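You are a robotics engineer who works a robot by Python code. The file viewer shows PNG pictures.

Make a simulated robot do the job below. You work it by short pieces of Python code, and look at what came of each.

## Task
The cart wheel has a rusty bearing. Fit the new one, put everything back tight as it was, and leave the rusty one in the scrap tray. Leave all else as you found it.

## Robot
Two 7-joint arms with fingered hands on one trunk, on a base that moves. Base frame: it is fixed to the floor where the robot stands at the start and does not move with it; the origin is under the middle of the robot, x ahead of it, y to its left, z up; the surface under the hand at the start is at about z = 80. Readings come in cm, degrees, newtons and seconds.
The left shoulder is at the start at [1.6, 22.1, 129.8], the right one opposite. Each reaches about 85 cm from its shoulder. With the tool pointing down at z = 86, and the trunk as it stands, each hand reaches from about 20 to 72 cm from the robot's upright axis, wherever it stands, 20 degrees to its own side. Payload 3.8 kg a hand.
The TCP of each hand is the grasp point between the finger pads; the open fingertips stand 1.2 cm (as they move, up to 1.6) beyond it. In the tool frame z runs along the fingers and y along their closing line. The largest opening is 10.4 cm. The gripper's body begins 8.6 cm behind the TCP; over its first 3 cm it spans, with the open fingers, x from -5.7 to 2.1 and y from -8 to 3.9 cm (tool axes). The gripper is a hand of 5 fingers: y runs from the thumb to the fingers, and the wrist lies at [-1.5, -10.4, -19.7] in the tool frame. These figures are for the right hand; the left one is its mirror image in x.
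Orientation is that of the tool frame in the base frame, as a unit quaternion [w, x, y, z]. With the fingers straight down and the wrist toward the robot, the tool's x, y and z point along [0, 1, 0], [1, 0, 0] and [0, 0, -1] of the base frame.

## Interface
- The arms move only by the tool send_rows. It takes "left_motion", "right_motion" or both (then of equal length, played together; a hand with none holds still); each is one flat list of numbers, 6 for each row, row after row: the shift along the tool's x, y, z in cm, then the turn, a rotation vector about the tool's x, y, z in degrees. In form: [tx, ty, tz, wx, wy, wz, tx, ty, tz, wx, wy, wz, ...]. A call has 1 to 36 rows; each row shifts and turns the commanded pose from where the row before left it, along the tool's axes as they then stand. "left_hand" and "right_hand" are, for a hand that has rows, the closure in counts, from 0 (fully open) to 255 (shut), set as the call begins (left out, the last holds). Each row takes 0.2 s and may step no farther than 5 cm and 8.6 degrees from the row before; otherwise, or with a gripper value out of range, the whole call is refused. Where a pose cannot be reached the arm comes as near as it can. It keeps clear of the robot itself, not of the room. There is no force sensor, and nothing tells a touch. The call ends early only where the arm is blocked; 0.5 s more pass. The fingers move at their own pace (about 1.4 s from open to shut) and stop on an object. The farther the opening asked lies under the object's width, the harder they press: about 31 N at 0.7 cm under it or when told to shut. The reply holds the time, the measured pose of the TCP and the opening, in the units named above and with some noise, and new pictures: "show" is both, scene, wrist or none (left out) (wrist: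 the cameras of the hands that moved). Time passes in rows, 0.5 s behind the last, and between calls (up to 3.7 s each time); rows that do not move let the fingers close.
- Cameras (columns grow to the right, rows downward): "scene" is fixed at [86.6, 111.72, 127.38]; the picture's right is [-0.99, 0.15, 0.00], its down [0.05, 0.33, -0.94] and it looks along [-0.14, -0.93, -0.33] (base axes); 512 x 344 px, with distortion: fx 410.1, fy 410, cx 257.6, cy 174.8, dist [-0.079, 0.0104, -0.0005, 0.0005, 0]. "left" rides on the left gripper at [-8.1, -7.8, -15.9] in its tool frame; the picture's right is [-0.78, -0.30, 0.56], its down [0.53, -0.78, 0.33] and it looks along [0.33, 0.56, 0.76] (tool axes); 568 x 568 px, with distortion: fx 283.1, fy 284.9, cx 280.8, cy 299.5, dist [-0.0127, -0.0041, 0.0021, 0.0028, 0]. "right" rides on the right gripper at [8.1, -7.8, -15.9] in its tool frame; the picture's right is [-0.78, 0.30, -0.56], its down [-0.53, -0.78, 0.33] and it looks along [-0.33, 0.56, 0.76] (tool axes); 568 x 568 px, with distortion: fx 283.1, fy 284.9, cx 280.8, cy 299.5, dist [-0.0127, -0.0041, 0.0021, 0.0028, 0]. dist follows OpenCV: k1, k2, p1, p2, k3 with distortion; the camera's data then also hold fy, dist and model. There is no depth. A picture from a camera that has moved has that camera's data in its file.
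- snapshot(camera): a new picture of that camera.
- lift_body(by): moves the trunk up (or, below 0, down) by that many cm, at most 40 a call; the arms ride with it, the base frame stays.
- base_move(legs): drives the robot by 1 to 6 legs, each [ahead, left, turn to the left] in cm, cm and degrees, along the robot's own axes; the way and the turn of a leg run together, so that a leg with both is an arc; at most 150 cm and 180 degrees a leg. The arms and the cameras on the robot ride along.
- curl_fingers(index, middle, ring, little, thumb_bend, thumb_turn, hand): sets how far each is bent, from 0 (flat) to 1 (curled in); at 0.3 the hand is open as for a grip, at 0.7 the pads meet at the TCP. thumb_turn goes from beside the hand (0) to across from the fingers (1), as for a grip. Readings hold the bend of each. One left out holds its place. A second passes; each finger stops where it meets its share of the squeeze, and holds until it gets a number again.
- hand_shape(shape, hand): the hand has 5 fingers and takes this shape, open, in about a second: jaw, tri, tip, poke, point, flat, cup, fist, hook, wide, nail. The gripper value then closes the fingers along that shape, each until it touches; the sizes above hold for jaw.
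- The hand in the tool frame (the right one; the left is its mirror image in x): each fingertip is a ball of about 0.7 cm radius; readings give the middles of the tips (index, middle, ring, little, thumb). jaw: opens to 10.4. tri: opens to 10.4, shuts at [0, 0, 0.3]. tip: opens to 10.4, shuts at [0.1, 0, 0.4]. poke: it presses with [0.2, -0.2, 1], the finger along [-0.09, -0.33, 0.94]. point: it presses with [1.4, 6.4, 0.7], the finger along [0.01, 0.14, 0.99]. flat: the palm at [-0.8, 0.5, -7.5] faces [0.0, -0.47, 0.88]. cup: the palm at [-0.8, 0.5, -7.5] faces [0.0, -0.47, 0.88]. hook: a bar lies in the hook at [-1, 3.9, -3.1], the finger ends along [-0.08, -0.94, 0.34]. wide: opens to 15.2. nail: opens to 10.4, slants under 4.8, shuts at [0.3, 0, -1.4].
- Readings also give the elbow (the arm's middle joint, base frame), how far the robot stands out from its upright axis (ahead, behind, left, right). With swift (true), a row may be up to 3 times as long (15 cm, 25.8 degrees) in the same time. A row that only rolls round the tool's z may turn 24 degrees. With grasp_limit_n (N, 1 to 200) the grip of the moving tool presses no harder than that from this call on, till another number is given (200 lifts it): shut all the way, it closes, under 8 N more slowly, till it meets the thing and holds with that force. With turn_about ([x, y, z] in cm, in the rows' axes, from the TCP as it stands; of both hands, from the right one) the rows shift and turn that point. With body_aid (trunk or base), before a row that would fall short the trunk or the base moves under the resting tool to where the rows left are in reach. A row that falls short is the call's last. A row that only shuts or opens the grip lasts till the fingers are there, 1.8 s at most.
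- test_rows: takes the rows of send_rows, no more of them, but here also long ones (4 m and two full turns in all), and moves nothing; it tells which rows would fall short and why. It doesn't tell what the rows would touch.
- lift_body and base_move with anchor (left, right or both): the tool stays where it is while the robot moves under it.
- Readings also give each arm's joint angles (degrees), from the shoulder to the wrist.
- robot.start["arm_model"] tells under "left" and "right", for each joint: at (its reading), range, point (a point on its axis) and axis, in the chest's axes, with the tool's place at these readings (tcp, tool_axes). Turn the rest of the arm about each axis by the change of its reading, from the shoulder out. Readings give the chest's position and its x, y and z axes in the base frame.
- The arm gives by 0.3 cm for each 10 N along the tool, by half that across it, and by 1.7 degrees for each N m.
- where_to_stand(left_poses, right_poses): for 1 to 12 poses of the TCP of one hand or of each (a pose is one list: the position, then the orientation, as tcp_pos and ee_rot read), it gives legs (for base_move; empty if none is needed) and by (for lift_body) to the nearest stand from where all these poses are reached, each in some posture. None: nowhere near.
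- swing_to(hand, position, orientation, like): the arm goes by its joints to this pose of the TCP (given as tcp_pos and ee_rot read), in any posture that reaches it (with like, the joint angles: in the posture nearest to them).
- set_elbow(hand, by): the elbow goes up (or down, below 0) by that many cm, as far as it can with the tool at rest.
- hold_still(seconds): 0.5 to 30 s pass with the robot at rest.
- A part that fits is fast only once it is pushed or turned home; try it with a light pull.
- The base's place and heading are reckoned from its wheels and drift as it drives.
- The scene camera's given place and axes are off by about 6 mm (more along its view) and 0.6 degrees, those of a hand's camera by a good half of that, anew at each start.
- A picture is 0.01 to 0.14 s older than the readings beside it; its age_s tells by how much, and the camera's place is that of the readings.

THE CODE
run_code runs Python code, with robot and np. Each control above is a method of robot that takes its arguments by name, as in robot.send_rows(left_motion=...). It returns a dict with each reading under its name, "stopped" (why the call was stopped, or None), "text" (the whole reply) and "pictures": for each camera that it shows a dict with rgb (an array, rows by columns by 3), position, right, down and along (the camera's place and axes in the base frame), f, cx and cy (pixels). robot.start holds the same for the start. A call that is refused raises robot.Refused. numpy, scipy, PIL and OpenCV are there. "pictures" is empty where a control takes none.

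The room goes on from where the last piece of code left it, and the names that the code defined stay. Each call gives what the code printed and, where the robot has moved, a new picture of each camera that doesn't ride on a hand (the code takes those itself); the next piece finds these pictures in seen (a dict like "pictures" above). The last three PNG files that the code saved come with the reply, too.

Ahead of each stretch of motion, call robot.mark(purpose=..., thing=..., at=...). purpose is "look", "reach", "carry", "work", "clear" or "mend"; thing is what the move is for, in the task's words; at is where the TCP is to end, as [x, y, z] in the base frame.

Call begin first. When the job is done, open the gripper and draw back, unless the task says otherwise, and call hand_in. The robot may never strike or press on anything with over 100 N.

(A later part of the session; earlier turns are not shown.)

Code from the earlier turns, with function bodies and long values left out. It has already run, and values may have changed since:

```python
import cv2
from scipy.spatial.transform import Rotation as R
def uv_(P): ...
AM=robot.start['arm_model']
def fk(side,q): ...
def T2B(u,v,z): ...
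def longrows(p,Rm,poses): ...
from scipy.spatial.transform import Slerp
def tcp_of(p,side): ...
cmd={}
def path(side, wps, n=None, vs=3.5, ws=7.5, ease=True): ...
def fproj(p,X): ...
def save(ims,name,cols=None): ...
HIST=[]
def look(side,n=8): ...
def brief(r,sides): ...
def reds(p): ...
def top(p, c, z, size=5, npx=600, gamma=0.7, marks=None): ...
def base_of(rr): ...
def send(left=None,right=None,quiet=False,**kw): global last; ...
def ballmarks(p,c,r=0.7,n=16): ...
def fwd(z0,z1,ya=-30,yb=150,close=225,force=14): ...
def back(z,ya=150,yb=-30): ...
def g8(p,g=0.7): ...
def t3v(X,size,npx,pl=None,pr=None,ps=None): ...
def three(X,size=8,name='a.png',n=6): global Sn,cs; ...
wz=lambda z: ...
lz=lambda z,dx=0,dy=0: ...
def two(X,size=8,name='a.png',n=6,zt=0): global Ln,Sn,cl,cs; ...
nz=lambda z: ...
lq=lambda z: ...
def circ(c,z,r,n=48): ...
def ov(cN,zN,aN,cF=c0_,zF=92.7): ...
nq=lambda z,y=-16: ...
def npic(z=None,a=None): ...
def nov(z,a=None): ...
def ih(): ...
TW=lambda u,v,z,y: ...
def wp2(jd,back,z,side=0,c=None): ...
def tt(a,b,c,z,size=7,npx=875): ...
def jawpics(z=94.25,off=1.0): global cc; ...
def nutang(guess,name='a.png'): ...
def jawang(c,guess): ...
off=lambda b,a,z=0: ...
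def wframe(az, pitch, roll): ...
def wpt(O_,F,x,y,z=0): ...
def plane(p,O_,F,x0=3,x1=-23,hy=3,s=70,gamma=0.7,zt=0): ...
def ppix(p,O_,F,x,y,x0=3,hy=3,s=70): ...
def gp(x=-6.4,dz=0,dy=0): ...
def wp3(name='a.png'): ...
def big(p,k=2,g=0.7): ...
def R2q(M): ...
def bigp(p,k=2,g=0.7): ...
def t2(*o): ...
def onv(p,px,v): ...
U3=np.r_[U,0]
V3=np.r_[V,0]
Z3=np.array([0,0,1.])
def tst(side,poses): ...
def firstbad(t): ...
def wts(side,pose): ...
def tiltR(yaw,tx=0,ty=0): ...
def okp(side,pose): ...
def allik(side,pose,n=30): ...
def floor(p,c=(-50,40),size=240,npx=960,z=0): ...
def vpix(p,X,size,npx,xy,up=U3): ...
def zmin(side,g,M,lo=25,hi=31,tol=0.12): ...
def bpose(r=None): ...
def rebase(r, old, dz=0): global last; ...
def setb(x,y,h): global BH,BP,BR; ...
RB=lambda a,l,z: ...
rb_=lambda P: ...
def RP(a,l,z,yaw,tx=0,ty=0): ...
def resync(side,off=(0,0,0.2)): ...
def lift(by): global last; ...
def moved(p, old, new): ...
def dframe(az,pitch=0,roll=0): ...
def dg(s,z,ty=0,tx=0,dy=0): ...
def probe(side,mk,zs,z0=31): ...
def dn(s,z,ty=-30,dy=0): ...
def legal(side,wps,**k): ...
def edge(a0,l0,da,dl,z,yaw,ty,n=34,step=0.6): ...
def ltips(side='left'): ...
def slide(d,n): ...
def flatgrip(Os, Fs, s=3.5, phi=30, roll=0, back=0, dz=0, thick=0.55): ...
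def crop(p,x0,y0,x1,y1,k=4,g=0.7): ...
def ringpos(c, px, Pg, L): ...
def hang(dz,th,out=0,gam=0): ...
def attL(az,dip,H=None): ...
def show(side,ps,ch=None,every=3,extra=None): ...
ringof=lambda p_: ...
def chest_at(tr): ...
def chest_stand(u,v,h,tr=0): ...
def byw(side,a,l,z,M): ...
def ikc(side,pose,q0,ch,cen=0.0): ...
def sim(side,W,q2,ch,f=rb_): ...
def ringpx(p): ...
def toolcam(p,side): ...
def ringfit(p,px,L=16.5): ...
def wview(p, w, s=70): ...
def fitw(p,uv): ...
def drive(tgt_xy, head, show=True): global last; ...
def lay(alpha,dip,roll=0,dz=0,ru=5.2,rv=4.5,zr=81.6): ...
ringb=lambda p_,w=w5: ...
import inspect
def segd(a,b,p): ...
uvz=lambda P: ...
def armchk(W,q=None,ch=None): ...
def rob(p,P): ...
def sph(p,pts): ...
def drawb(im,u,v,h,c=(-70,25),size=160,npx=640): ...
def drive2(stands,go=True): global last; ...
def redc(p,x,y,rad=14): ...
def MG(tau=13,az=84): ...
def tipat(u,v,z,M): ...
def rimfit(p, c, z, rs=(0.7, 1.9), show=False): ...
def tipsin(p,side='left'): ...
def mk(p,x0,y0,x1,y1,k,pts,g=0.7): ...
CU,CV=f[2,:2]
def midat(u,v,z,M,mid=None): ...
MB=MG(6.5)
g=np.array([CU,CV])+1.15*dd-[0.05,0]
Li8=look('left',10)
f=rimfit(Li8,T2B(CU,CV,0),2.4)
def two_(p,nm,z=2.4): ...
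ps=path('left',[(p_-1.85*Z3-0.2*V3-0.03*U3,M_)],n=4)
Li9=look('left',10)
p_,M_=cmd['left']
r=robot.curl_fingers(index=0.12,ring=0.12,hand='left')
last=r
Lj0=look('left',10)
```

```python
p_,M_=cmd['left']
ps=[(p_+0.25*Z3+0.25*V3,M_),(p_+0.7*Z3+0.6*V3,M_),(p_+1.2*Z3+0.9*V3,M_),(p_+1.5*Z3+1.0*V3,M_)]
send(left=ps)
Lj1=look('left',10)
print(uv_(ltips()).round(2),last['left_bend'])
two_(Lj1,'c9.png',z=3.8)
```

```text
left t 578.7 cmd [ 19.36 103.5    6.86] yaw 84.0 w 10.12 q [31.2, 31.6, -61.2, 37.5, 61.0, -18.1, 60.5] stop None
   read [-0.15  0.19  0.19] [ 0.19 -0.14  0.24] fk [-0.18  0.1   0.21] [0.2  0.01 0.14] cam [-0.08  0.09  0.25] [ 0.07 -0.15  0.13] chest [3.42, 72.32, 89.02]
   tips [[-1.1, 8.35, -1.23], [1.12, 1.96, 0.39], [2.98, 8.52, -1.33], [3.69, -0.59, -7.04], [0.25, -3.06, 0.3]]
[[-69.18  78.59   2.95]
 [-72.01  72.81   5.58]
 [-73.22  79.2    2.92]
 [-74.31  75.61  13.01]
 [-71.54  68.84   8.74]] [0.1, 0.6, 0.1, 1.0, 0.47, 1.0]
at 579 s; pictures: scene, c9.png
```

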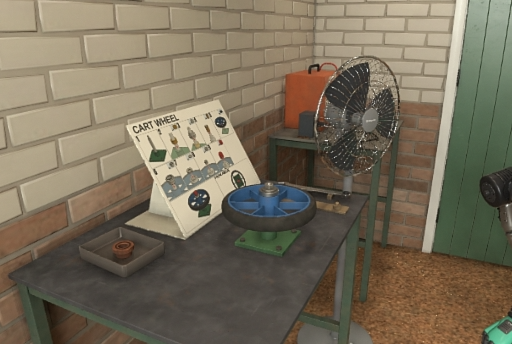

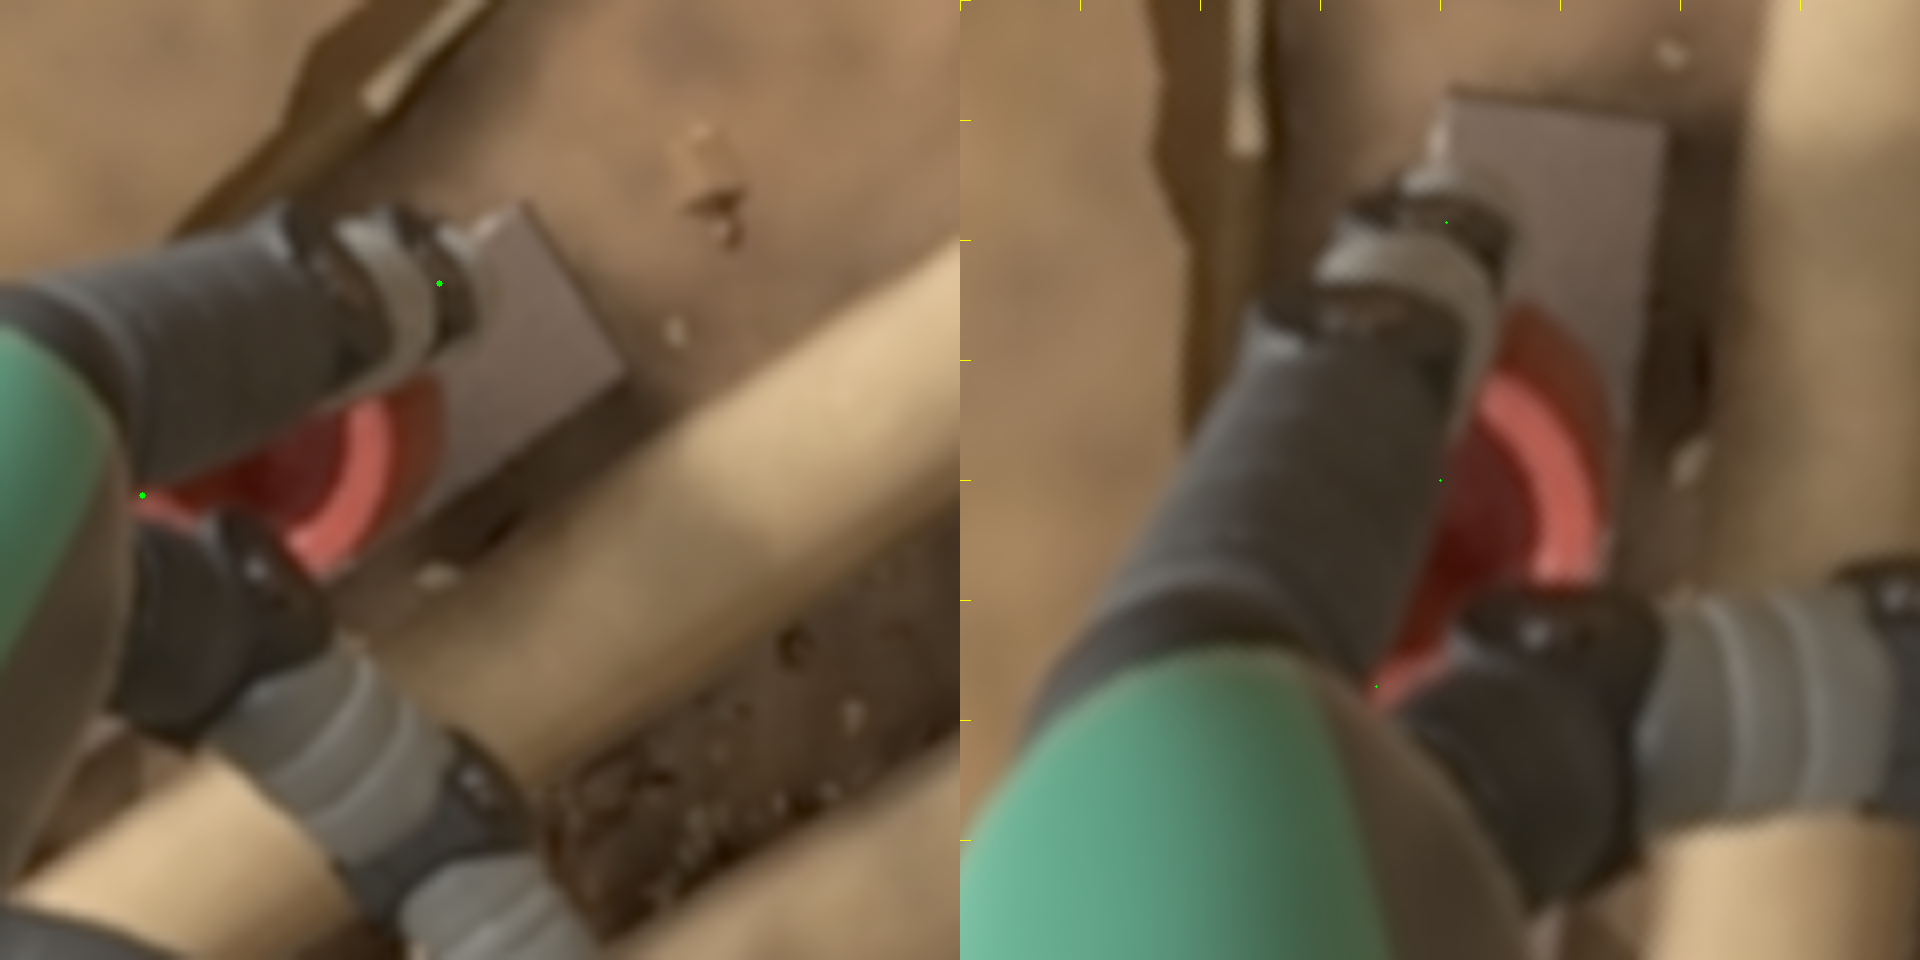

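```python
r=robot.hold_still(seconds=3);last=r
Lj2=look('left',10)
print(last['left_fingertips'],last['left_bend'])
save([mk(p,200,215,290,305,8,tipsin(p)[:3]) for p in (Lj0,Lj1,Lj2)],'c7.png')
```

```text
[[-1.06, 8.42, -1.21], [1.12, 1.96, 0.39], [3.02, 8.2, -1.0], [3.69, -0.59, -7.04], [0.25, -3.06, 0.3]] [0.11, 0.6, 0.13, 1.0, 0.48, 1.0]
at 582 s; pictures: scene
```

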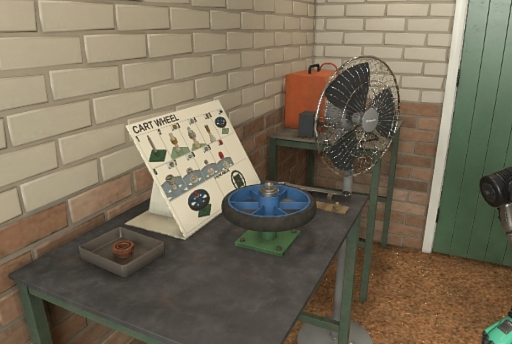

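View /workdir/runs/start0/c7.png

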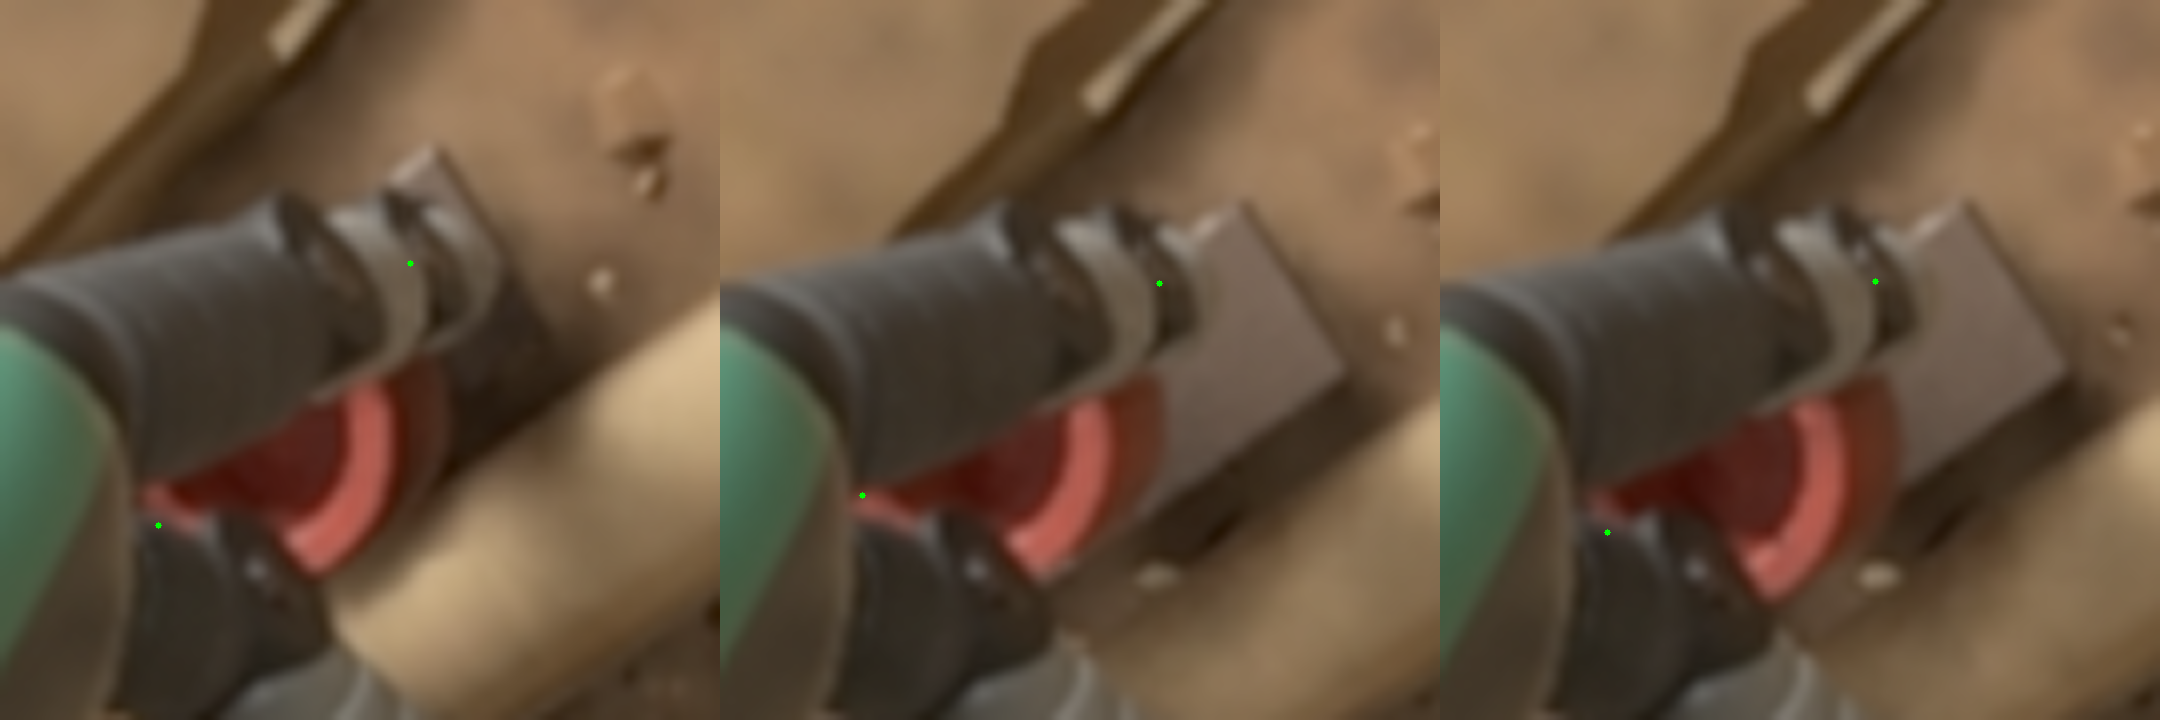

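```python
p_,M_=cmd['left']
send(left=path('left',[(p_+1.5*Z3+0.5*V3,M_)],n=3))
r=robot.curl_fingers(index=0.2,ring=0.2,hand='left');last=r;print(r['left_bend'],r['left_fingertips'])
Lj3=look('left',10)
print(uv_(ltips()).round(2))
save([mk(p,200,215,310,325,8,tipsin(p)[:3]) for p in (Lj2,Lj3)],'c10.png')
```

```text
left t 582.9 cmd [ 19.65 103.91   8.36] yaw 84.0 w 10.08 q [30.5, 37.0, -63.5, 46.3, 54.5, -19.8, 70.9] stop None
   read [0.08 0.08 0.24] [ 0.19 -0.14  0.24] fk [0.03 0.04 0.27] [ 0.22 -0.09  0.16] cam [0.08 0.03 0.2 ] [ 0.14 -0.14  0.1 ] chest [3.4, 72.33, 89.07]
   tips [[-1.06, 8.42, -1.21], [1.12, 1.96, 0.39], [3.05, 8.24, -1.0], [3.69, -0.59, -7.04], [0.25, -3.06, 0.3]]
[0.14, 0.6, 0.21, 1.0, 0.48, 1.0] [[-1.04, 8.0, -0.84], [1.12, 1.96, 0.39], [2.87, 7.24, -0.44], [3.69, -0.59, -7.04], [0.25, -3.06, 0.3]]
[[-69.1   78.63   4.33]
 [-71.82  73.36   7.06]
 [-73.08  78.2    4.48]
 [-74.12  76.15  14.49]
 [-71.36  69.38  10.21]]
at 589 s; pictures: scene, c10.png
```

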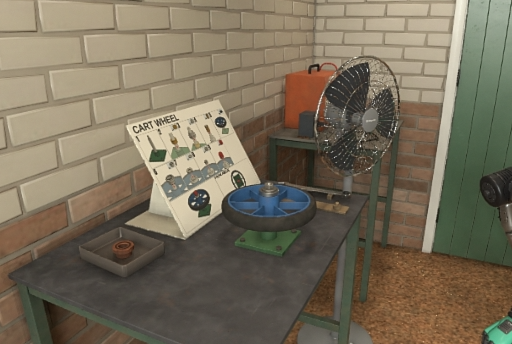

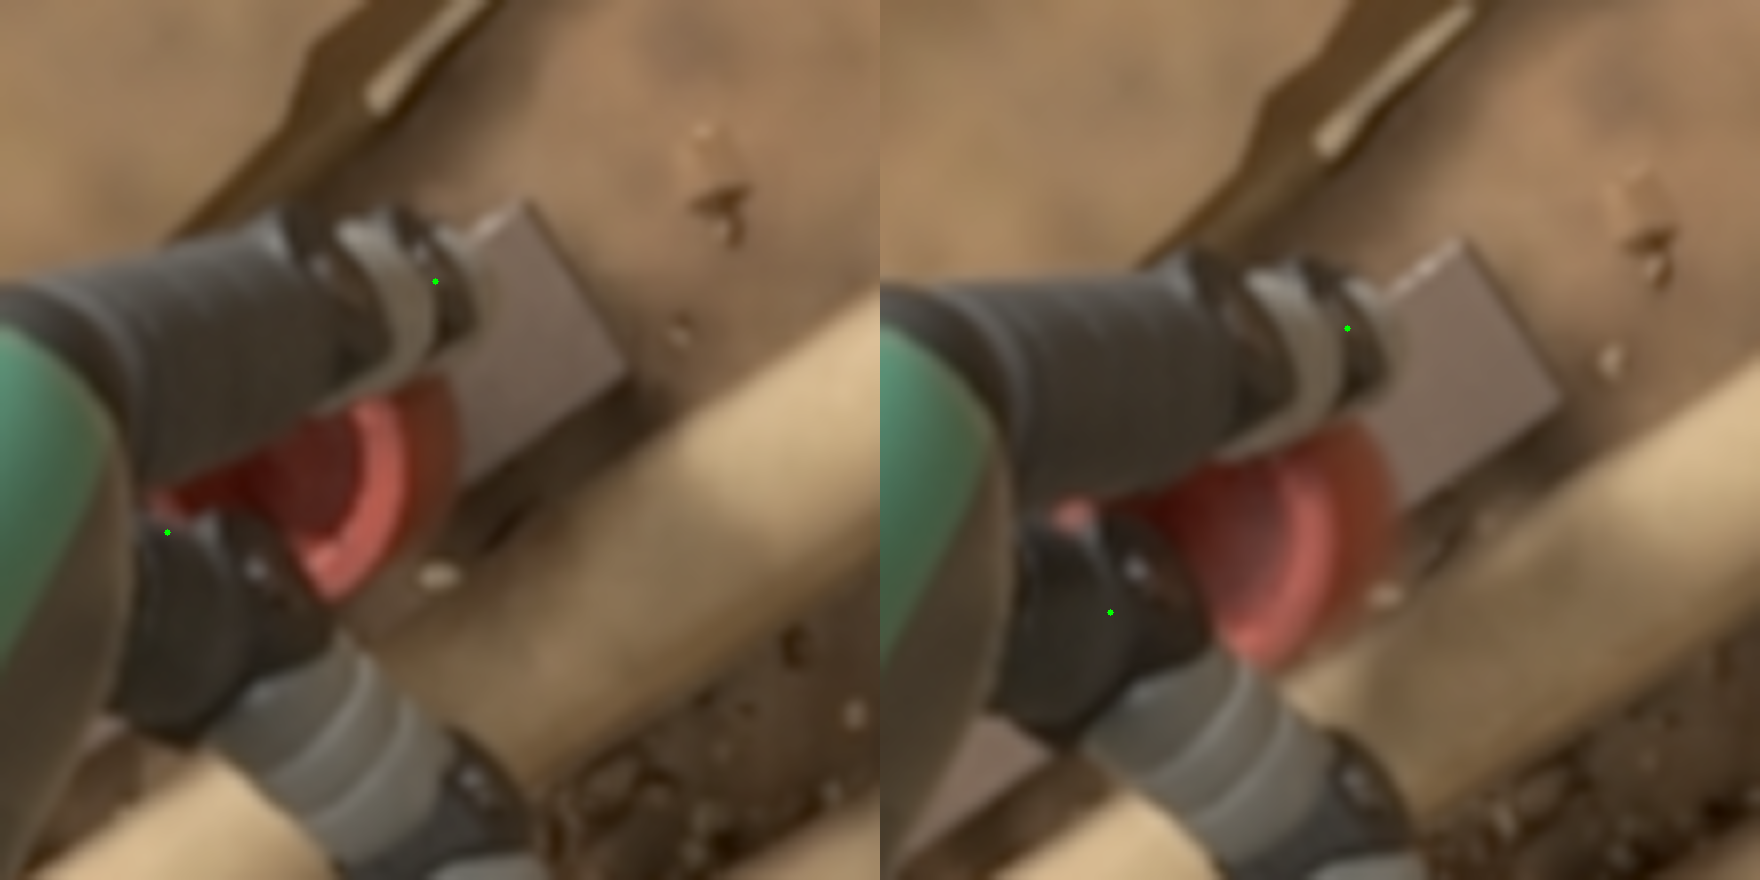

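```python
aL=np.array([0,0.45,0.893]);sL=np.array([0,0.893,-0.45]);FL=np.column_stack([[1,0,0],sL,aL]);cL=np.array([0.92,7.5,-0.3])
def hov(C,el=30,az=-90,sp=0,back=0):
    a=np.array([np.cos(np.radians(el))*np.cos(np.radians(az)),np.cos(np.radians(el))*np.sin(np.radians(az)),np.sin(np.radians(el))])
    s=np.array([-np.sin(np.radians(az)),np.cos(np.radians(az)),0]);s=R.from_rotvec(a*np.radians(sp)).apply(s)
    a=BR@a;s=BR@s;F=np.column_stack([np.cross(s,a),s,a]);ML=F@FL.T;MR=np.column_stack([-F[:,0],s,-a]);P=RB(*C)
    return (P-ML@cL,ML),(P+a*back,MR)
ch=base_of(last);qL=np.array(last['left_joint angles']);qR=np.array(last['right_joint angles'])
print(rb_(cmd['left'][0]),rb_(cmd['right'][0]))
for C,el,az,sp in [((54,0,56),30,-90,0),((56,3,52),20,-80,0),((56,3,56),30,-75,0),((56,3,56),30,-80,25),((56,3,56),30,-80,-25)]:
    l,r_=hov(C,el,az,sp,6);print(C,el,az,sp,'turn',np.degrees(R.from_matrix(l[1]@cmd['left'][1].T).magnitude()).round(),np.degrees(R.from_matrix(r_[1]@cmd['right'][1].T).magnitude()).round())
    sim('left',[cmd['left'],(cmd['left'][0]+12*Z3,cmd['left'][1]),l],qL,ch);sim('right',[cmd['right'],r_],qR,ch)
```

```text
[24.95179636 32.80206995  8.36080067] [ 16.97413659 -37.15790466  37.48373383]
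(54, 0, 56) 30 -90 0 turn 123.0 62.0
    [ 18.  62. -55.  89.  36. -33.  97.] 0.0 elbow [13. 46. 71.] wrist [26. 37. 42.]
    [ 32.  14. -20.  70. 143. -81. -28.] 0.0 elbow [19. 28. 59.] wrist [47. 22. 43.]
    [ 60.  66. -61. 124.  31. -14.  97.] 0.0 elbow [ 23. -48.  75.] wrist [ 44. -23.  68.]
(56, 3, 52) 20 -80 0 turn 112.0 70.0
    [ 18.  62. -55.  89.  36. -33.  97.] 0.0 elbow [13. 46. 71.] wrist [26. 37. 42.]
    [ 27.  16. -15.  73. 138. -72. -31.] 0.0 elbow [16. 29. 59.] wrist [45. 25. 43.]
    [ 59.  51. -60. 100. -45.  16. 169.] 0.0 elbow [ 26. -43.  70.] wrist [ 50. -23.  59.]
(56, 3, 56) 30 -75 0 turn 120.0 60.0
    [ 18.  62. -55.  89.  36. -33.  97.] 0.0 elbow [13. 46. 71.] wrist [26. 37. 42.]
    [ 52.  39. -73.  76.  25.  69. 110.] 0.0 elbow [25. 38. 65.] wrist [43. 22. 43.]
    [-64. 126.  62. 108.  29.   8. 115.] 0.0 elbow [ 34. -44.  84.] wrist [ 52. -22.  68.]
(56, 3, 56) 30 -80 25 turn 130.0 63.0
    [ 18.  62. -55.  89.  36. -33.  97.] 0.0 elbow [13. 46. 71.] wrist [26. 37. 42.]
    [ 47.  28. -56.  62.   6.  78. 100.] 0.0 elbow [24. 34. 62.] wrist [46. 22. 40.]
    [ 75.  56. -74. 103. -15.  19. 124.] 0.0 elbow [ 29. -45.  74.] wrist [ 52. -23.  64.]
(56, 3, 56) 30 -80 -25 turn 115.0 66.0
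    [ 18.  62. -55.  89.  36. -33.  97.] 0.0 elbow [13. 46. 71.] wrist [26. 37. 42.]
    [ 26.  20. -18.  80. 146. -70.  -5.] 0.0 elbow [16. 31. 59.] wrist [45. 25. 46.]
    [-43. 133.  43. 116.  14.  -9. 167.] 0.0 elbow [ 36. -42.  91.] wrist [ 50. -19.  71.]
at 589 s; pictures: none, as the robot has not moved
```

```python
def natik(side,pose,ch,seeds):
    out=[]
    for s in seeds:
        q,pts,e=ikc(side,pose,np.array(s,float),ch);m=AM[side];lo,hi=np.array(m['range']).T
        out.append((q.round(0).tolist(),round(float(e),2),'marg',int(np.min(np.minimum(q-lo,hi-q))),'elb',rb_(pts[3]).round(0).tolist()))
    return out
print(AM['right']['range'],AM['right']['at'])
for C,el,az,sp in [((55,2,58),35,-80,0),((55,2,58),35,-70,-15)]:
    l,r_=hov(C,el,az,sp,6);print(C,el,az,sp)
    for o in natik('right',r_,ch,[[40,40,-40,110,60,-20,0],[40,40,-40,110,120,-20,0],[40,50,-50,110,0,-20,90],qR]): print('  R',o)
    for o in natik('left',l,ch,[[30,15,-20,75,140,-70,-20],[45,35,-50,75,20,70,100]]): print('  L',o)
    pl=path('left',[(cmd['left'][0]+10*Z3+1*V3,cmd['left'][1]),(RB(42,30,40),Slerp([0,1],R.from_matrix([cmd['left'][1],l[1]]))(0.5).as_matrix()),l],vs=3.5,ws=6.5)
    pr=path('right',[r_],n=len(pl));print(len(pl));print(robot.test_rows(left_motion=longrows(*cmd['left'],pl),right_motion=longrows(*cmd['right'],pr))['text'])
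    show('left',pl,every=5);show('right',pr,every=5)
```

```text
[[-66.0, 170.0], [-23.0, 147.0], [-147.0, 147.0], [2.0, 144.0], [-164.0, 164.0], [-115.0, 115.0], [-172.0, 172.0]] [73.09, 27.32, -75.27, 105.07, 40.44, -88.76, 71.66]
(55, 2, 58) 35 -80 0
  R ([44.0, 43.0, -29.0, 119.0, 66.0, -44.0, 44.0], 0.0, 'marg', 25, 'elb', [23.0, -41.0, 66.0])
  R ([47.0, 47.0, -33.0, 119.0, 67.0, -40.0, 46.0], 0.0, 'marg', 25, 'elb', [24.0, -42.0, 67.0])
  R ([59.0, 55.0, -48.0, 119.0, 69.0, -31.0, 53.0], 0.0, 'marg', 25, 'elb', [26.0, -45.0, 72.0])
  R ([127.0, 58.0, -126.0, 119.0, -17.0, -5.0, 165.0], 0.01, 'marg', 7, 'elb', [33.0, -46.0, 87.0])
  L ([26.0, 10.0, -14.0, 75.0, 145.0, -78.0, -31.0], 0.0, 'marg', 19, 'elb', [15.0, 26.0, 58.0])
  L ([47.0, 35.0, -63.0, 75.0, 15.0, 72.0, 120.0], 0.0, 'marg', 42, 'elb', [24.0, 37.0, 63.0])
24
every row is in reach
left fingertips at the last pose, as now bent (base frame): [[47.3, 71.8, 59.5], [41.4, 71.5, 56.9], [46.6, 69.6, 56.4], [42.0, 76.5, 50.4], [36.8, 73.5, 56.2]]
right fingertips at the last pose, as now bent (base frame): [[48.3, 66.4, 62.1], [48.4, 65.4, 60.6], [46.9, 59.5, 62.7], [46.9, 58.3, 62.2], [45.7, 65.6, 61.4]]
0 [ 29.  41. -62.  53.  50. -22.  76.] 0.0 wrist [26. 37. 32.] elbow [16. 39. 63.] 
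5 [ 22.  72. -62.  91.  67. -13.  72.] 0.0 wrist [26. 42. 45.] elbow [15. 49. 75.] 
10 [ -1.  60. -13.  85. 132. -39.  -6.] 0.0 wrist [32. 48. 48.] elbow [10. 47. 73.] 
15 [  8.  46.  -6.  79. 144. -63. -19.] 0.0 wrist [35. 47. 47.] elbow [10. 43. 67.] 
20 [ 19.  23.  -9.  80. 145. -73. -25.] 0.0 wrist [41. 32. 44.] elbow [12. 33. 60.] 
23 [ 25.   9. -13.  75. 144. -78. -31.] 0.0 wrist [44. 21. 43.] elbow [15. 26. 58.] 
0 [-11.  98. -63. 121. -80. -53. 146.] 0.0 wrist [  8. -41.  58.] elbow [ 17. -52.  87.] 
5 [ -4. 108. -55. 135. -73. -40. 153.] 0.0 wrist [ 17. -37.  62.] elbow [ 21. -51.  92.] 
10 [  5. 109. -42. 141. -58. -23. 156.] 0.0 wrist [ 26. -33.  65.] elbow [ 20. -51.  93.] 
15 [-18. 108.   2. 137. -32. -13. 152.] 0.0 wrist [ 36. -29.  68.] elbow [ 24. -50.  91.] 
20 [-45. 117.  42. 126. -19.  -8. 160.] 0.0 wrist [ 44. -24.  71.] elbow [ 30. -48.  89.] 
23 [-53. 122.  55. 119. -12.  -5. 159.] 0.0 wrist [ 49. -21.  72.] elbow [ 33. -46.  87.] 
(55, 2, 58) 35 -70 -15
  R ([55.0, 42.0, -34.0, 113.0, 71.0, -55.0, 51.0], 0.0, 'marg', 30, 'elb', [27.0, -41.0, 67.0])
  R ([61.0, 48.0, -43.0, 113.0, 75.0, -49.0, 53.0], 0.0, 'marg', 30, 'elb', [28.0, -43.0, 70.0])
  R ([59.0, 46.0, -40.0, 113.0, 74.0, -51.0, 53.0], 0.0, 'marg', 30, 'elb', [27.0, -42.0, 69.0])
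  R ([142.0, 47.0, -139.0, 113.0, -4.0, 4.0, 170.0], 0.01, 'marg', 2, 'elb', [36.0, -42.0, 93.0])
  L ([18.0, 10.0, -13.0, 85.0, 146.0, -67.0, -22.0], 0.0, 'marg', 18, 'elb', [12.0, 26.0, 58.0])
  L ([42.0, 39.0, -62.0, 85.0, 22.0, 64.0, 122.0], 0.0, 'marg', 49, 'elb', [21.0, 38.0, 64.0])
24
every row is in reach
left fingertips at the last pose, as now bent (base frame): [[47.6, 71.9, 59.3], [41.3, 71.3, 58.0], [46.3, 69.5, 56.5], [40.4, 76.1, 51.3], [36.6, 73.2, 58.2]]
right fingertips at the last pose, as now bent (base frame): [[49.2, 66.6, 61.8], [49.0, 65.5, 60.4], [48.1, 59.7, 62.9], [48.1, 58.5, 62.5], [46.5, 65.7, 61.7]]
0 [ 29.  41. -62.  53.  50. -22.  75.] 0.0 wrist [26. 37. 32.] elbow [16. 39. 63.] 
5 [ 21.  71. -61.  90.  66. -14.  74.] 0.0 wrist [26. 42. 45.] elbow [15. 49. 75.] 
10 [ -1.  62. -15.  86. 133. -37.   0.] 0.0 wrist [32. 48. 48.] elbow [10. 47. 73.] 
15 [  3.  47.  -4.  83. 145. -58. -11.] 0.0 wrist [34. 47. 47.] elbow [ 9. 43. 68.] 
20 [ 12.  23.  -8.  88. 146. -65. -16.] 0.0 wrist [38. 31. 45.] elbow [ 9. 33. 61.] 
23 [ 18.   9. -12.  85. 144. -68. -21.] 0.0 wrist [41. 20. 45.] elbow [11. 26. 58.] 
0 [-11.  99. -63. 122. -80. -53. 146.] 0.0 wrist [  8. -41.  58.] elbow [ 17. -52.  87.] 
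5 [ -4. 109. -54. 136. -67. -38. 151.] 0.0 wrist [ 18. -37.  62.] elbow [ 21. -51.  92.] 
10 [ -1. 113. -32. 141. -42. -21. 149.] 0.0 wrist [ 28. -33.  67.] elbow [ 23. -50.  94.] 
15 [-18. 119.   5. 135. -18. -11. 154.] 0.0 wrist [ 38. -28.  70.] elbow [ 28. -48.  94.] 
20 [-32. 128.  32. 121.   1.  -1. 157.] 0.0 wrist [ 48. -23.  73.] elbow [ 34. -44.  94.] 
23 [-37. 134.  40. 113.  11.   4. 157.] 0.0 wrist [ 52. -21.  74.] elbow [ 36. -42.  93.]
at 589 s; pictures: scene
```

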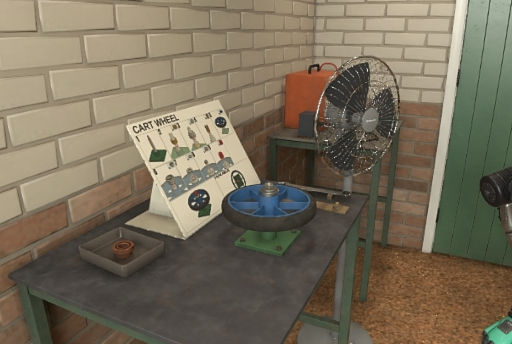

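```python
HC=((55,2,58),35,-72,-15)
lH,rW=hov(*HC,8)
qW,pts,e=ikc('right',rW,np.array([55,42,-34,113,71,-55,51.]),ch);print(qW.round(0),e)
c,A=ch
for t in np.linspace(0,1,6):
    q=qR+(qW-qR)*t;p,Rm,pts=fk('right',q);pts=np.array(pts)@A.T+c;P=A@p+c
    print(round(t,2),'tcp',rb_(P).round(0),uvz(P).round(0),'elbow',rb_(pts[3]).round(0),uvz(pts[3]).round(0))
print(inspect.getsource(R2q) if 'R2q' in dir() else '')
```

```text
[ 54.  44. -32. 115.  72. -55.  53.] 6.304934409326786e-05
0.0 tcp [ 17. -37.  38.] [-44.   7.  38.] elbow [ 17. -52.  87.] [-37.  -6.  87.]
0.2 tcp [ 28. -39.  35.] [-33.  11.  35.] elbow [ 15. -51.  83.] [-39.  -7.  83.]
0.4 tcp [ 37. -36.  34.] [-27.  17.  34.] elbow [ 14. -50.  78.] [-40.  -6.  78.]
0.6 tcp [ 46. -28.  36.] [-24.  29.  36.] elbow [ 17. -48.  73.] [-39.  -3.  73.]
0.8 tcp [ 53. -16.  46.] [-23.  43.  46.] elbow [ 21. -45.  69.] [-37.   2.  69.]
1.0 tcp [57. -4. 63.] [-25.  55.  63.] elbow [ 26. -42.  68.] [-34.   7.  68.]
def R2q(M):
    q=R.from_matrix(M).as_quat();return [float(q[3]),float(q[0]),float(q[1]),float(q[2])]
at 589 s; pictures: none, as the robot has not moved
```

```python
robot.mark(purpose='mend',thing='red cap',at=[float(x) for x in rW[0]])
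r=robot.swing_to(hand='right',position=[float(x) for x in rW[0]],orientation=R2q(rW[1]),like=[float(x) for x in qW]);last=r
cmd['right']=rW
print([l for l in r['text'].split('\n') if not l.startswith(('chest axes','stands'))],r['stopped'])
print((np.array(r['right_tcp_pos'])-rW[0]).round(2),(np.array(r['left_tcp_pos'])-cmd['left'][0]).round(2))
Lj4=look('left',1)
save([mk(p,200,215,310,325,8,tipsin(p)[:3]) for p in (Lj3,Lj4)],'c11.png')
```

```text
['time_s: 592.5', 'left_tcp_pos: [19.74, 104.0, 8.6]', 'left_ee_rot: [-0.111, 0.324, 0.889, -0.304]', 'left_grip_width: 9.6', 'left_shape: fingers', 'left_bend: [0.14, 0.6, 0.22, 1.0, 0.48, 1.0]', 'left_fingertips: [[-0.9, 7.98, -0.82], [1.12, 1.96, 0.39], [2.92, 7.1, -0.41], [3.69, -0.59, -7.04], [0.25, -3.06, 0.3]]', 'left_joint angles: [30.4, 37.3, -63.4, 46.8, 54.2, -19.9, 71.2]', 'left_elbow: [11.62, 109.67, 62.21]', 'right_tcp_pos: [48.12, 64.05, 62.61]', 'right_ee_rot: [-0.394, 0.64, 0.614, 0.24]', 'right_grip_width: 1.34', 'right_shape: tri', 'right_bend: [0.65, 0.65, 0.95, 0.96, 0.65, 1.0]', 'right_fingertips: [[0.91, 1.3, 0.38], [-0.91, 1.3, 0.33], [-2.49, -0.7, -5.44], [-3.71, -0.76, -6.18], [0.06, -1.45, 0.3]]', 'right_joint angles: [53.6, 44.0, -31.1, 115.0, 71.9, -55.8, 52.6]', 'right_elbow: [13.86, 29.86, 67.64]', 'trunk travel left (down, up): [0.0, 45.6]', 'robot x, y, heading: [-8.31, 73.62, -5.6]', 'chest position: [3.44, 72.33, 88.99]'] None
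[0.06 0.05 0.02] [0.09 0.09 0.24]
at 593 s; pictures: scene, c11.png
```

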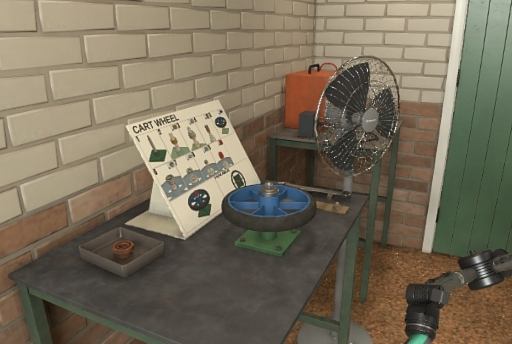

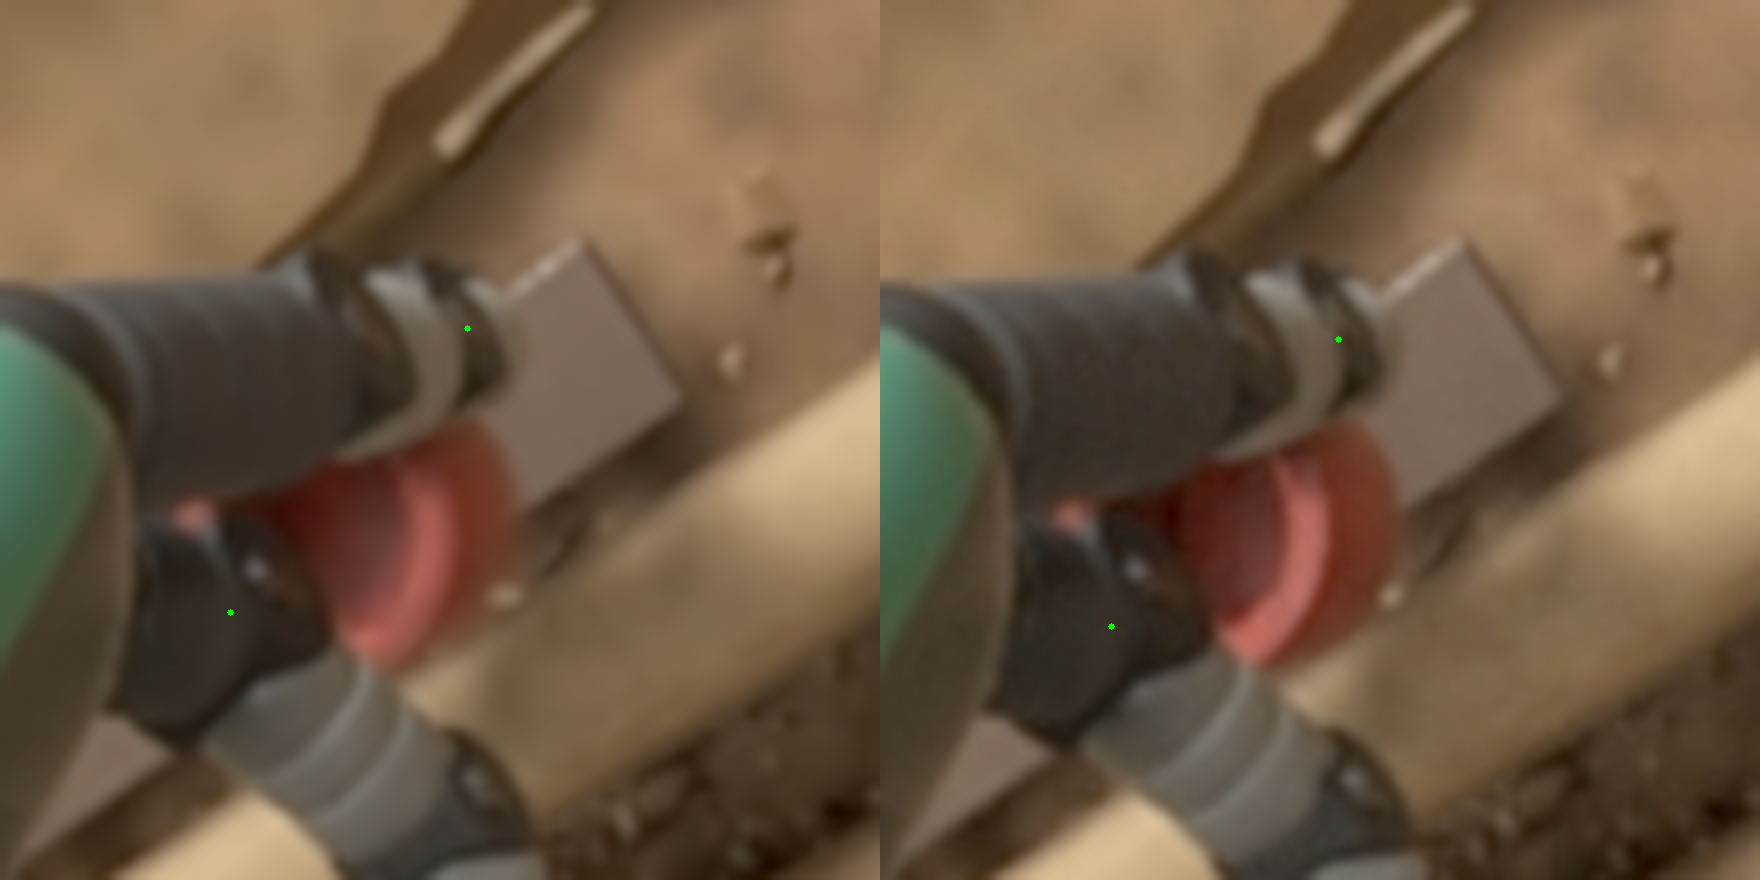

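```python
Sl=Slerp([0,1],R.from_matrix([cmd['left'][1],lH[1]]))
pl=path('left',[(cmd['left'][0]+9*Z3,cmd['left'][1]),(RB(40,26,36),Sl(0.42).as_matrix()),lH],vs=3.5,ws=6.5)
pr=[cmd['right']]*len(pl)
t=robot.test_rows(left_motion=longrows(*cmd['left'],pl))['text'].split('\n')[0];print(len(pl),t)
show('left',pl,every=4,extra=lambda p_:rb_(p_[0]+p_[1]@cL).round(0))
if t.startswith('every'):
    robot.mark(purpose='mend',thing='red cap',at=[float(x) for x in lH[0]])
    send(left=pl,right=pr,right_hand=125)
    Lj5=look('left',2);Rj5=look('right',2)
    save([cv2.resize(g8(p,0.75),None,fx=1.6,fy=1.6,interpolation=cv2.INTER_CUBIC) for p in (Lj5,Rj5)],'c12.png')
```

```text
23 every row is in reach
0 [ 28.  41. -62.  54.  49. -22.  77.] 0.0 wrist [26. 37. 32.] elbow [16. 39. 63.] [28. 38.  6.]
4 [ 19.  66. -58.  89.  51. -18.  85.] 0.0 wrist [25. 40. 43.] elbow [14. 48. 73.] [30. 37. 17.]
8 [  4.  65. -28.  91. 121. -24.  13.] 0.0 wrist [30. 43. 47.] elbow [11. 48. 74.] [40. 32. 26.]
12 [  2.  53. -13.  90. 137. -43.  -5.] 0.0 wrist [33. 43. 47.] elbow [ 9. 45. 70.] [47. 24. 35.]
16 [  8.  38. -10.  90. 144. -55. -12.] 0.0 wrist [36. 37. 46.] elbow [ 9. 39. 64.] [52. 16. 45.]
20 [ 16.  18. -12.  87. 146. -65. -18.] 0.0 wrist [40. 25. 45.] elbow [11. 30. 59.] [55.  5. 55.]
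22 [ 19.  10. -13.  84. 145. -69. -20.] 0.0 wrist [41. 20. 45.] elbow [12. 27. 58.] [55.  2. 58.]
left t 598.2 cmd [39.54 72.99 58.39] yaw 16.7 w 9.23 q [19.0, 11.0, -13.8, 85.2, 146.0, -67.7, -20.6] stop None
   read [0.17 0.04 0.38] [ 0.1  -0.35  0.28] fk [0.09 0.01 0.37] [ 0.05 -0.26  0.36] cam [0.   0.16 0.39] [ 0.12 -0.37  0.36] chest [3.43, 72.33, 89.03]
   tips [[-0.92, 7.58, -0.64], [1.12, 1.96, 0.39], [2.99, 7.32, -0.51], [3.69, -0.59, -7.04], [0.25, -3.06, 0.3]]
right t 598.2 cmd [48.06 64.   62.59] yaw 38.1 w 5.2 q [53.5, 44.0, -31.1, 114.9, 71.8, -55.7, 52.6] stop None
   read [ 0.1   0.   -0.08] [-0.01 -0.14  0.01] fk [-0.02 -0.1   0.05] [-0.05 -0.14 -0.07] cam [ 0.08 -0.04 -0.01] [-0.01 -0.15  0.03] chest [3.43, 72.33, 89.03]
   tips [[0.94, 3.26, 0.41], [-0.93, 3.42, 0.44], [-2.49, -0.7, -5.44], [-3.71, -0.76, -6.18], [-0.03, -3.5, 0.25]]
at 598 s; pictures: scene, c12.png
```

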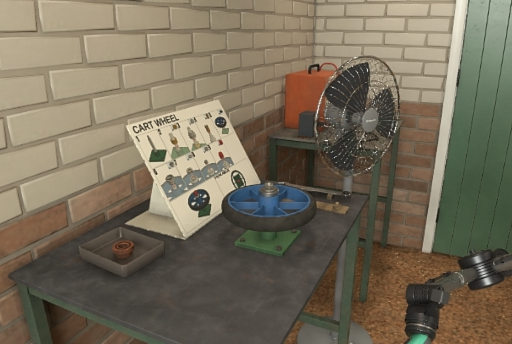

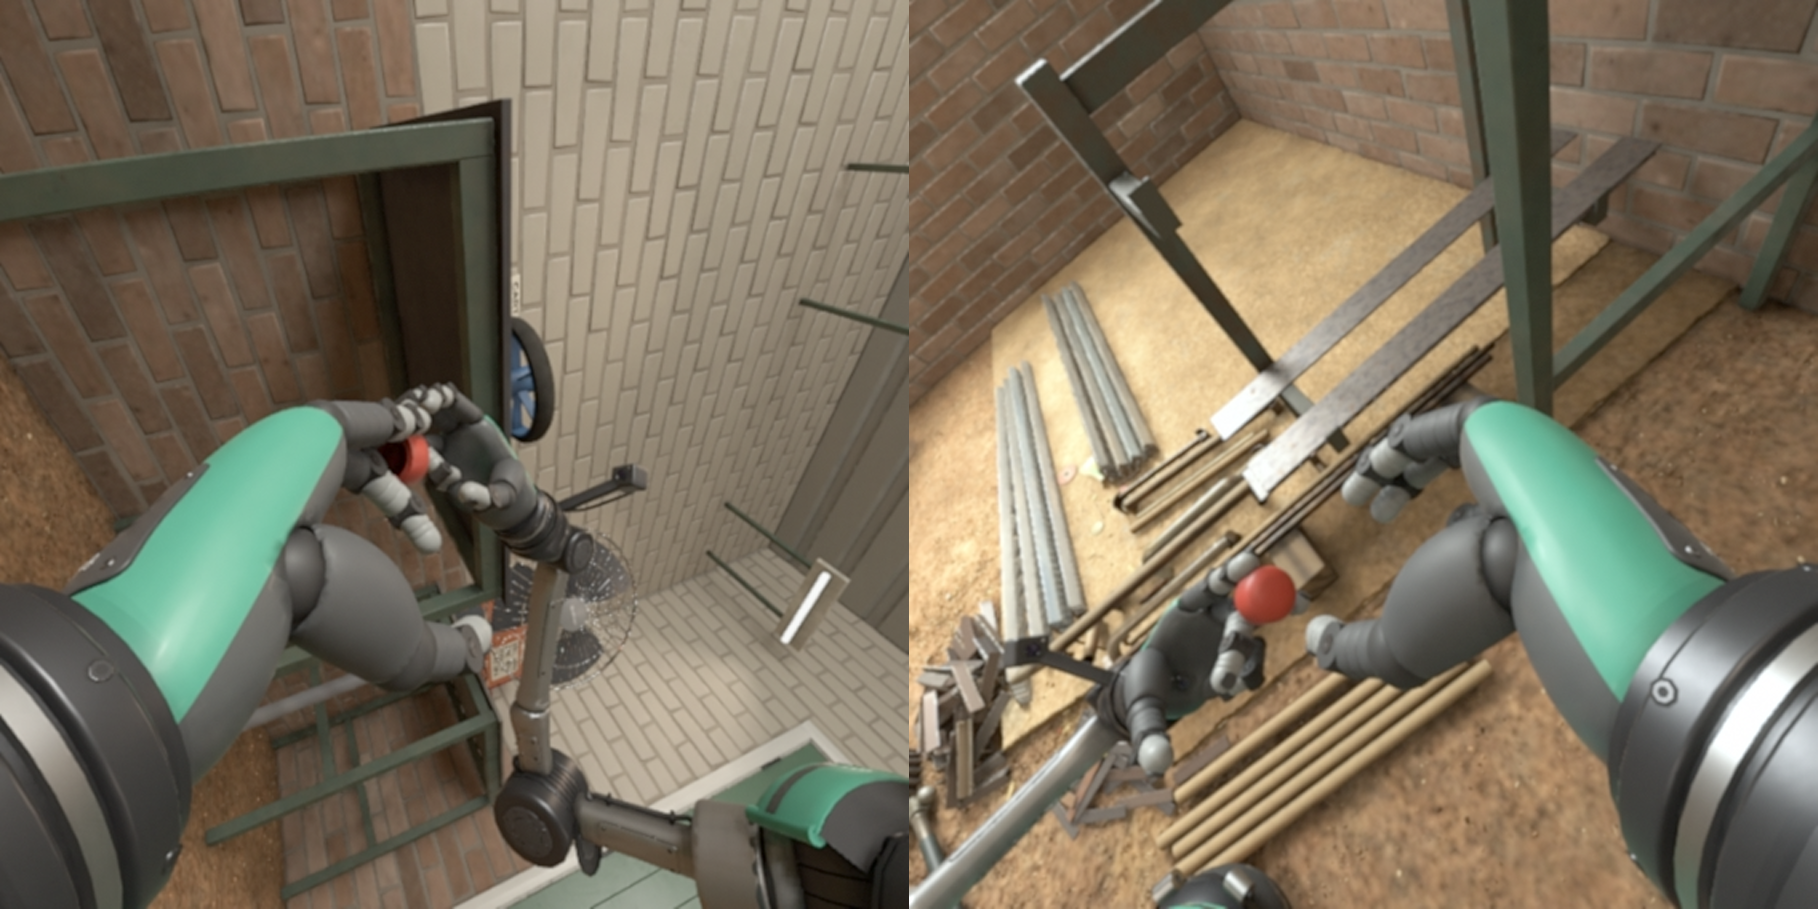

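```python
def posefrom(p,side):
    return tcp_of(p,side)
pL=tcp_of(Lj5,'left');pR=tcp_of(Rj5,'right')
TL=np.array(Lj5['read']['left_fingertips'])@pL[1].T+pL[0];TR=np.array(Rj5['read']['right_fingertips'])@pR[1].T+pR[0]
save([mk(Lj5,210,225,330,345,8,list(fproj(Lj5,TL))+list(fproj(Lj5,TR[[0,1,4]]))),mk(Rj5,165,315,285,435,8,list(fproj(Rj5,TL))+list(fproj(Rj5,TR[[4]])))],'c13.png')
print(((TL-pR[0])@pR[1]).round(2))
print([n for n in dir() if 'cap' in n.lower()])
```

```text
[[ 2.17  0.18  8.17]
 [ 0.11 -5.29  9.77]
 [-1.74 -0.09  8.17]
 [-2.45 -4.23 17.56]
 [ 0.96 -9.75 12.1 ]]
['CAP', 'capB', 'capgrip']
at 598 s; pictures: c13.png
```

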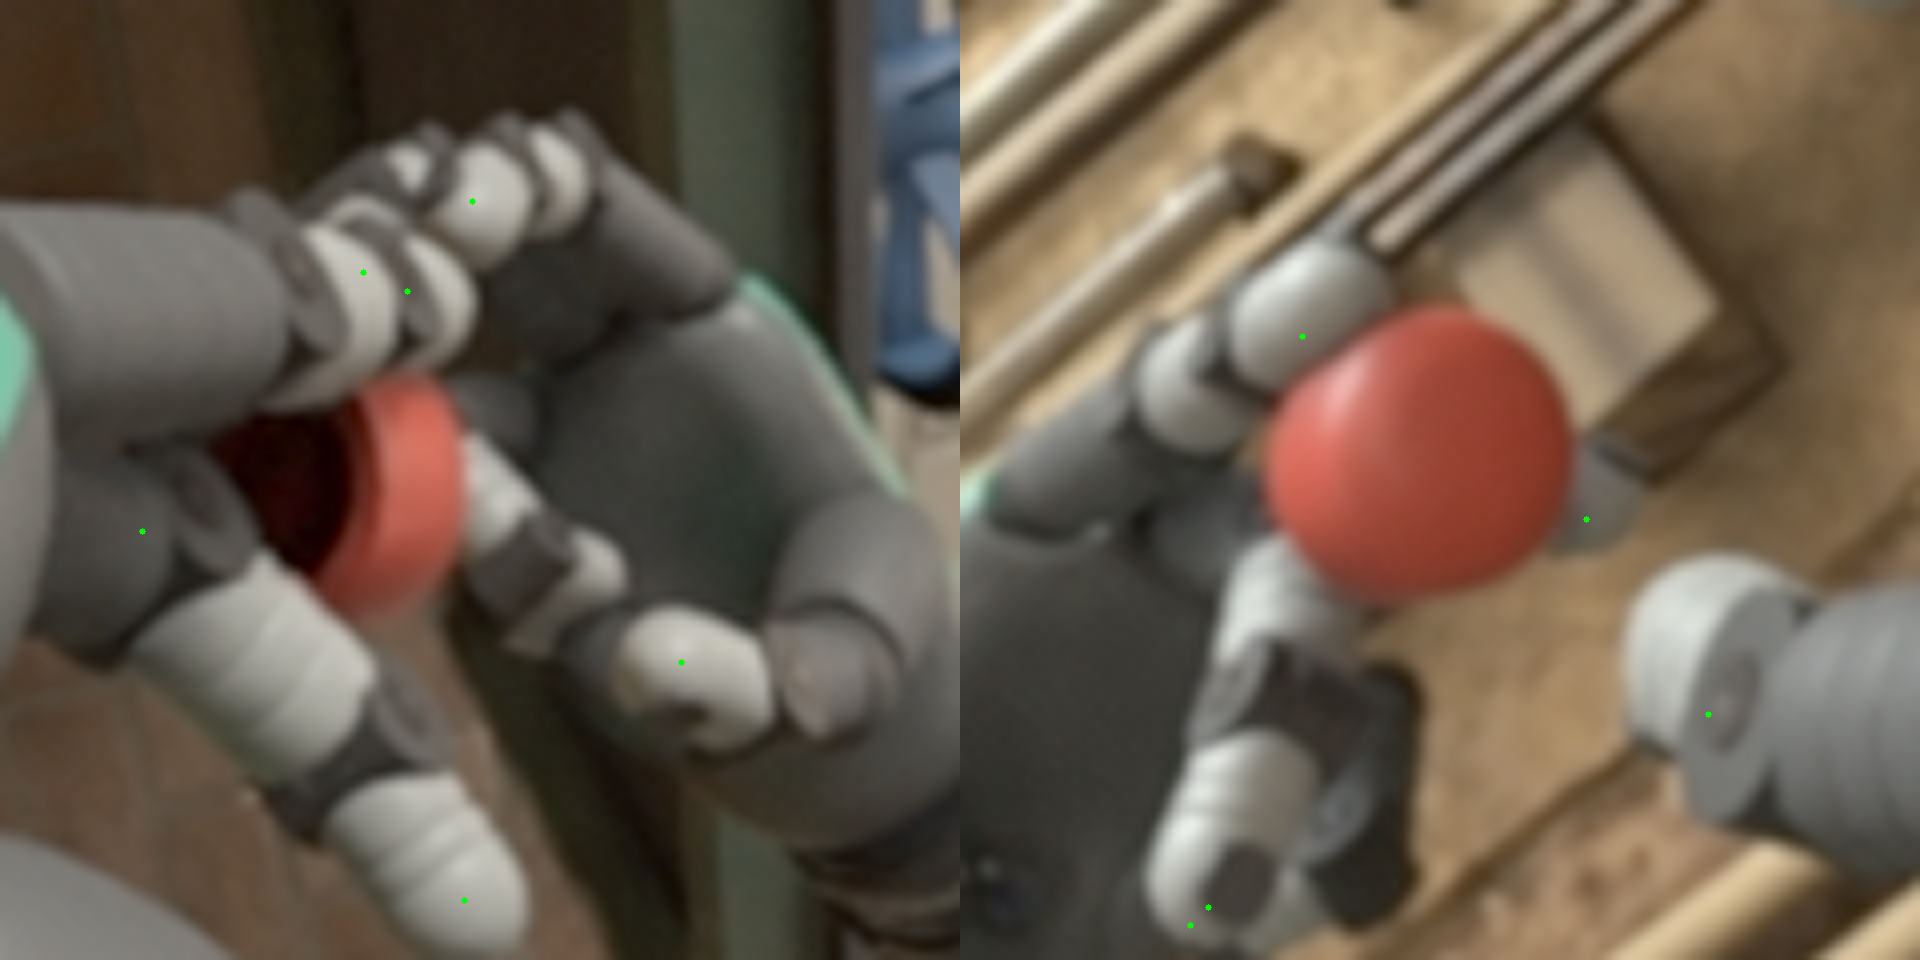

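```python
ims=[]
for i,(s,p) in enumerate(HIST[:14]):
    rr=[x for x in reds(p) if x[1]>150]
    if rr:
        c,n_=max(rr,key=lambda x:x[1]);x,y=int(c[0]),int(c[1])
        if 30<x<538 and 30<y<538:
            ims.append(crop(p,x-30,y-30,x+30,y+30,6));print(i,s,c,n_,uv_(p['position']).round(1))
S0=robot.start['pictures']['scene'];S0=dict(S0);S0['rgbf']=S0['rgb'].astype(float)
ims.append(crop(S0,254,172,284,202,12))
save(ims,'c14.png',4)
```

```text
0 left [280.3 353.7] 1893 [[  4.5  34.1 110.2]]
1 left [279.7 351.1] 1493 [[  4.5  34.1 110.3]]
at 598 s; pictures: c14.png
```

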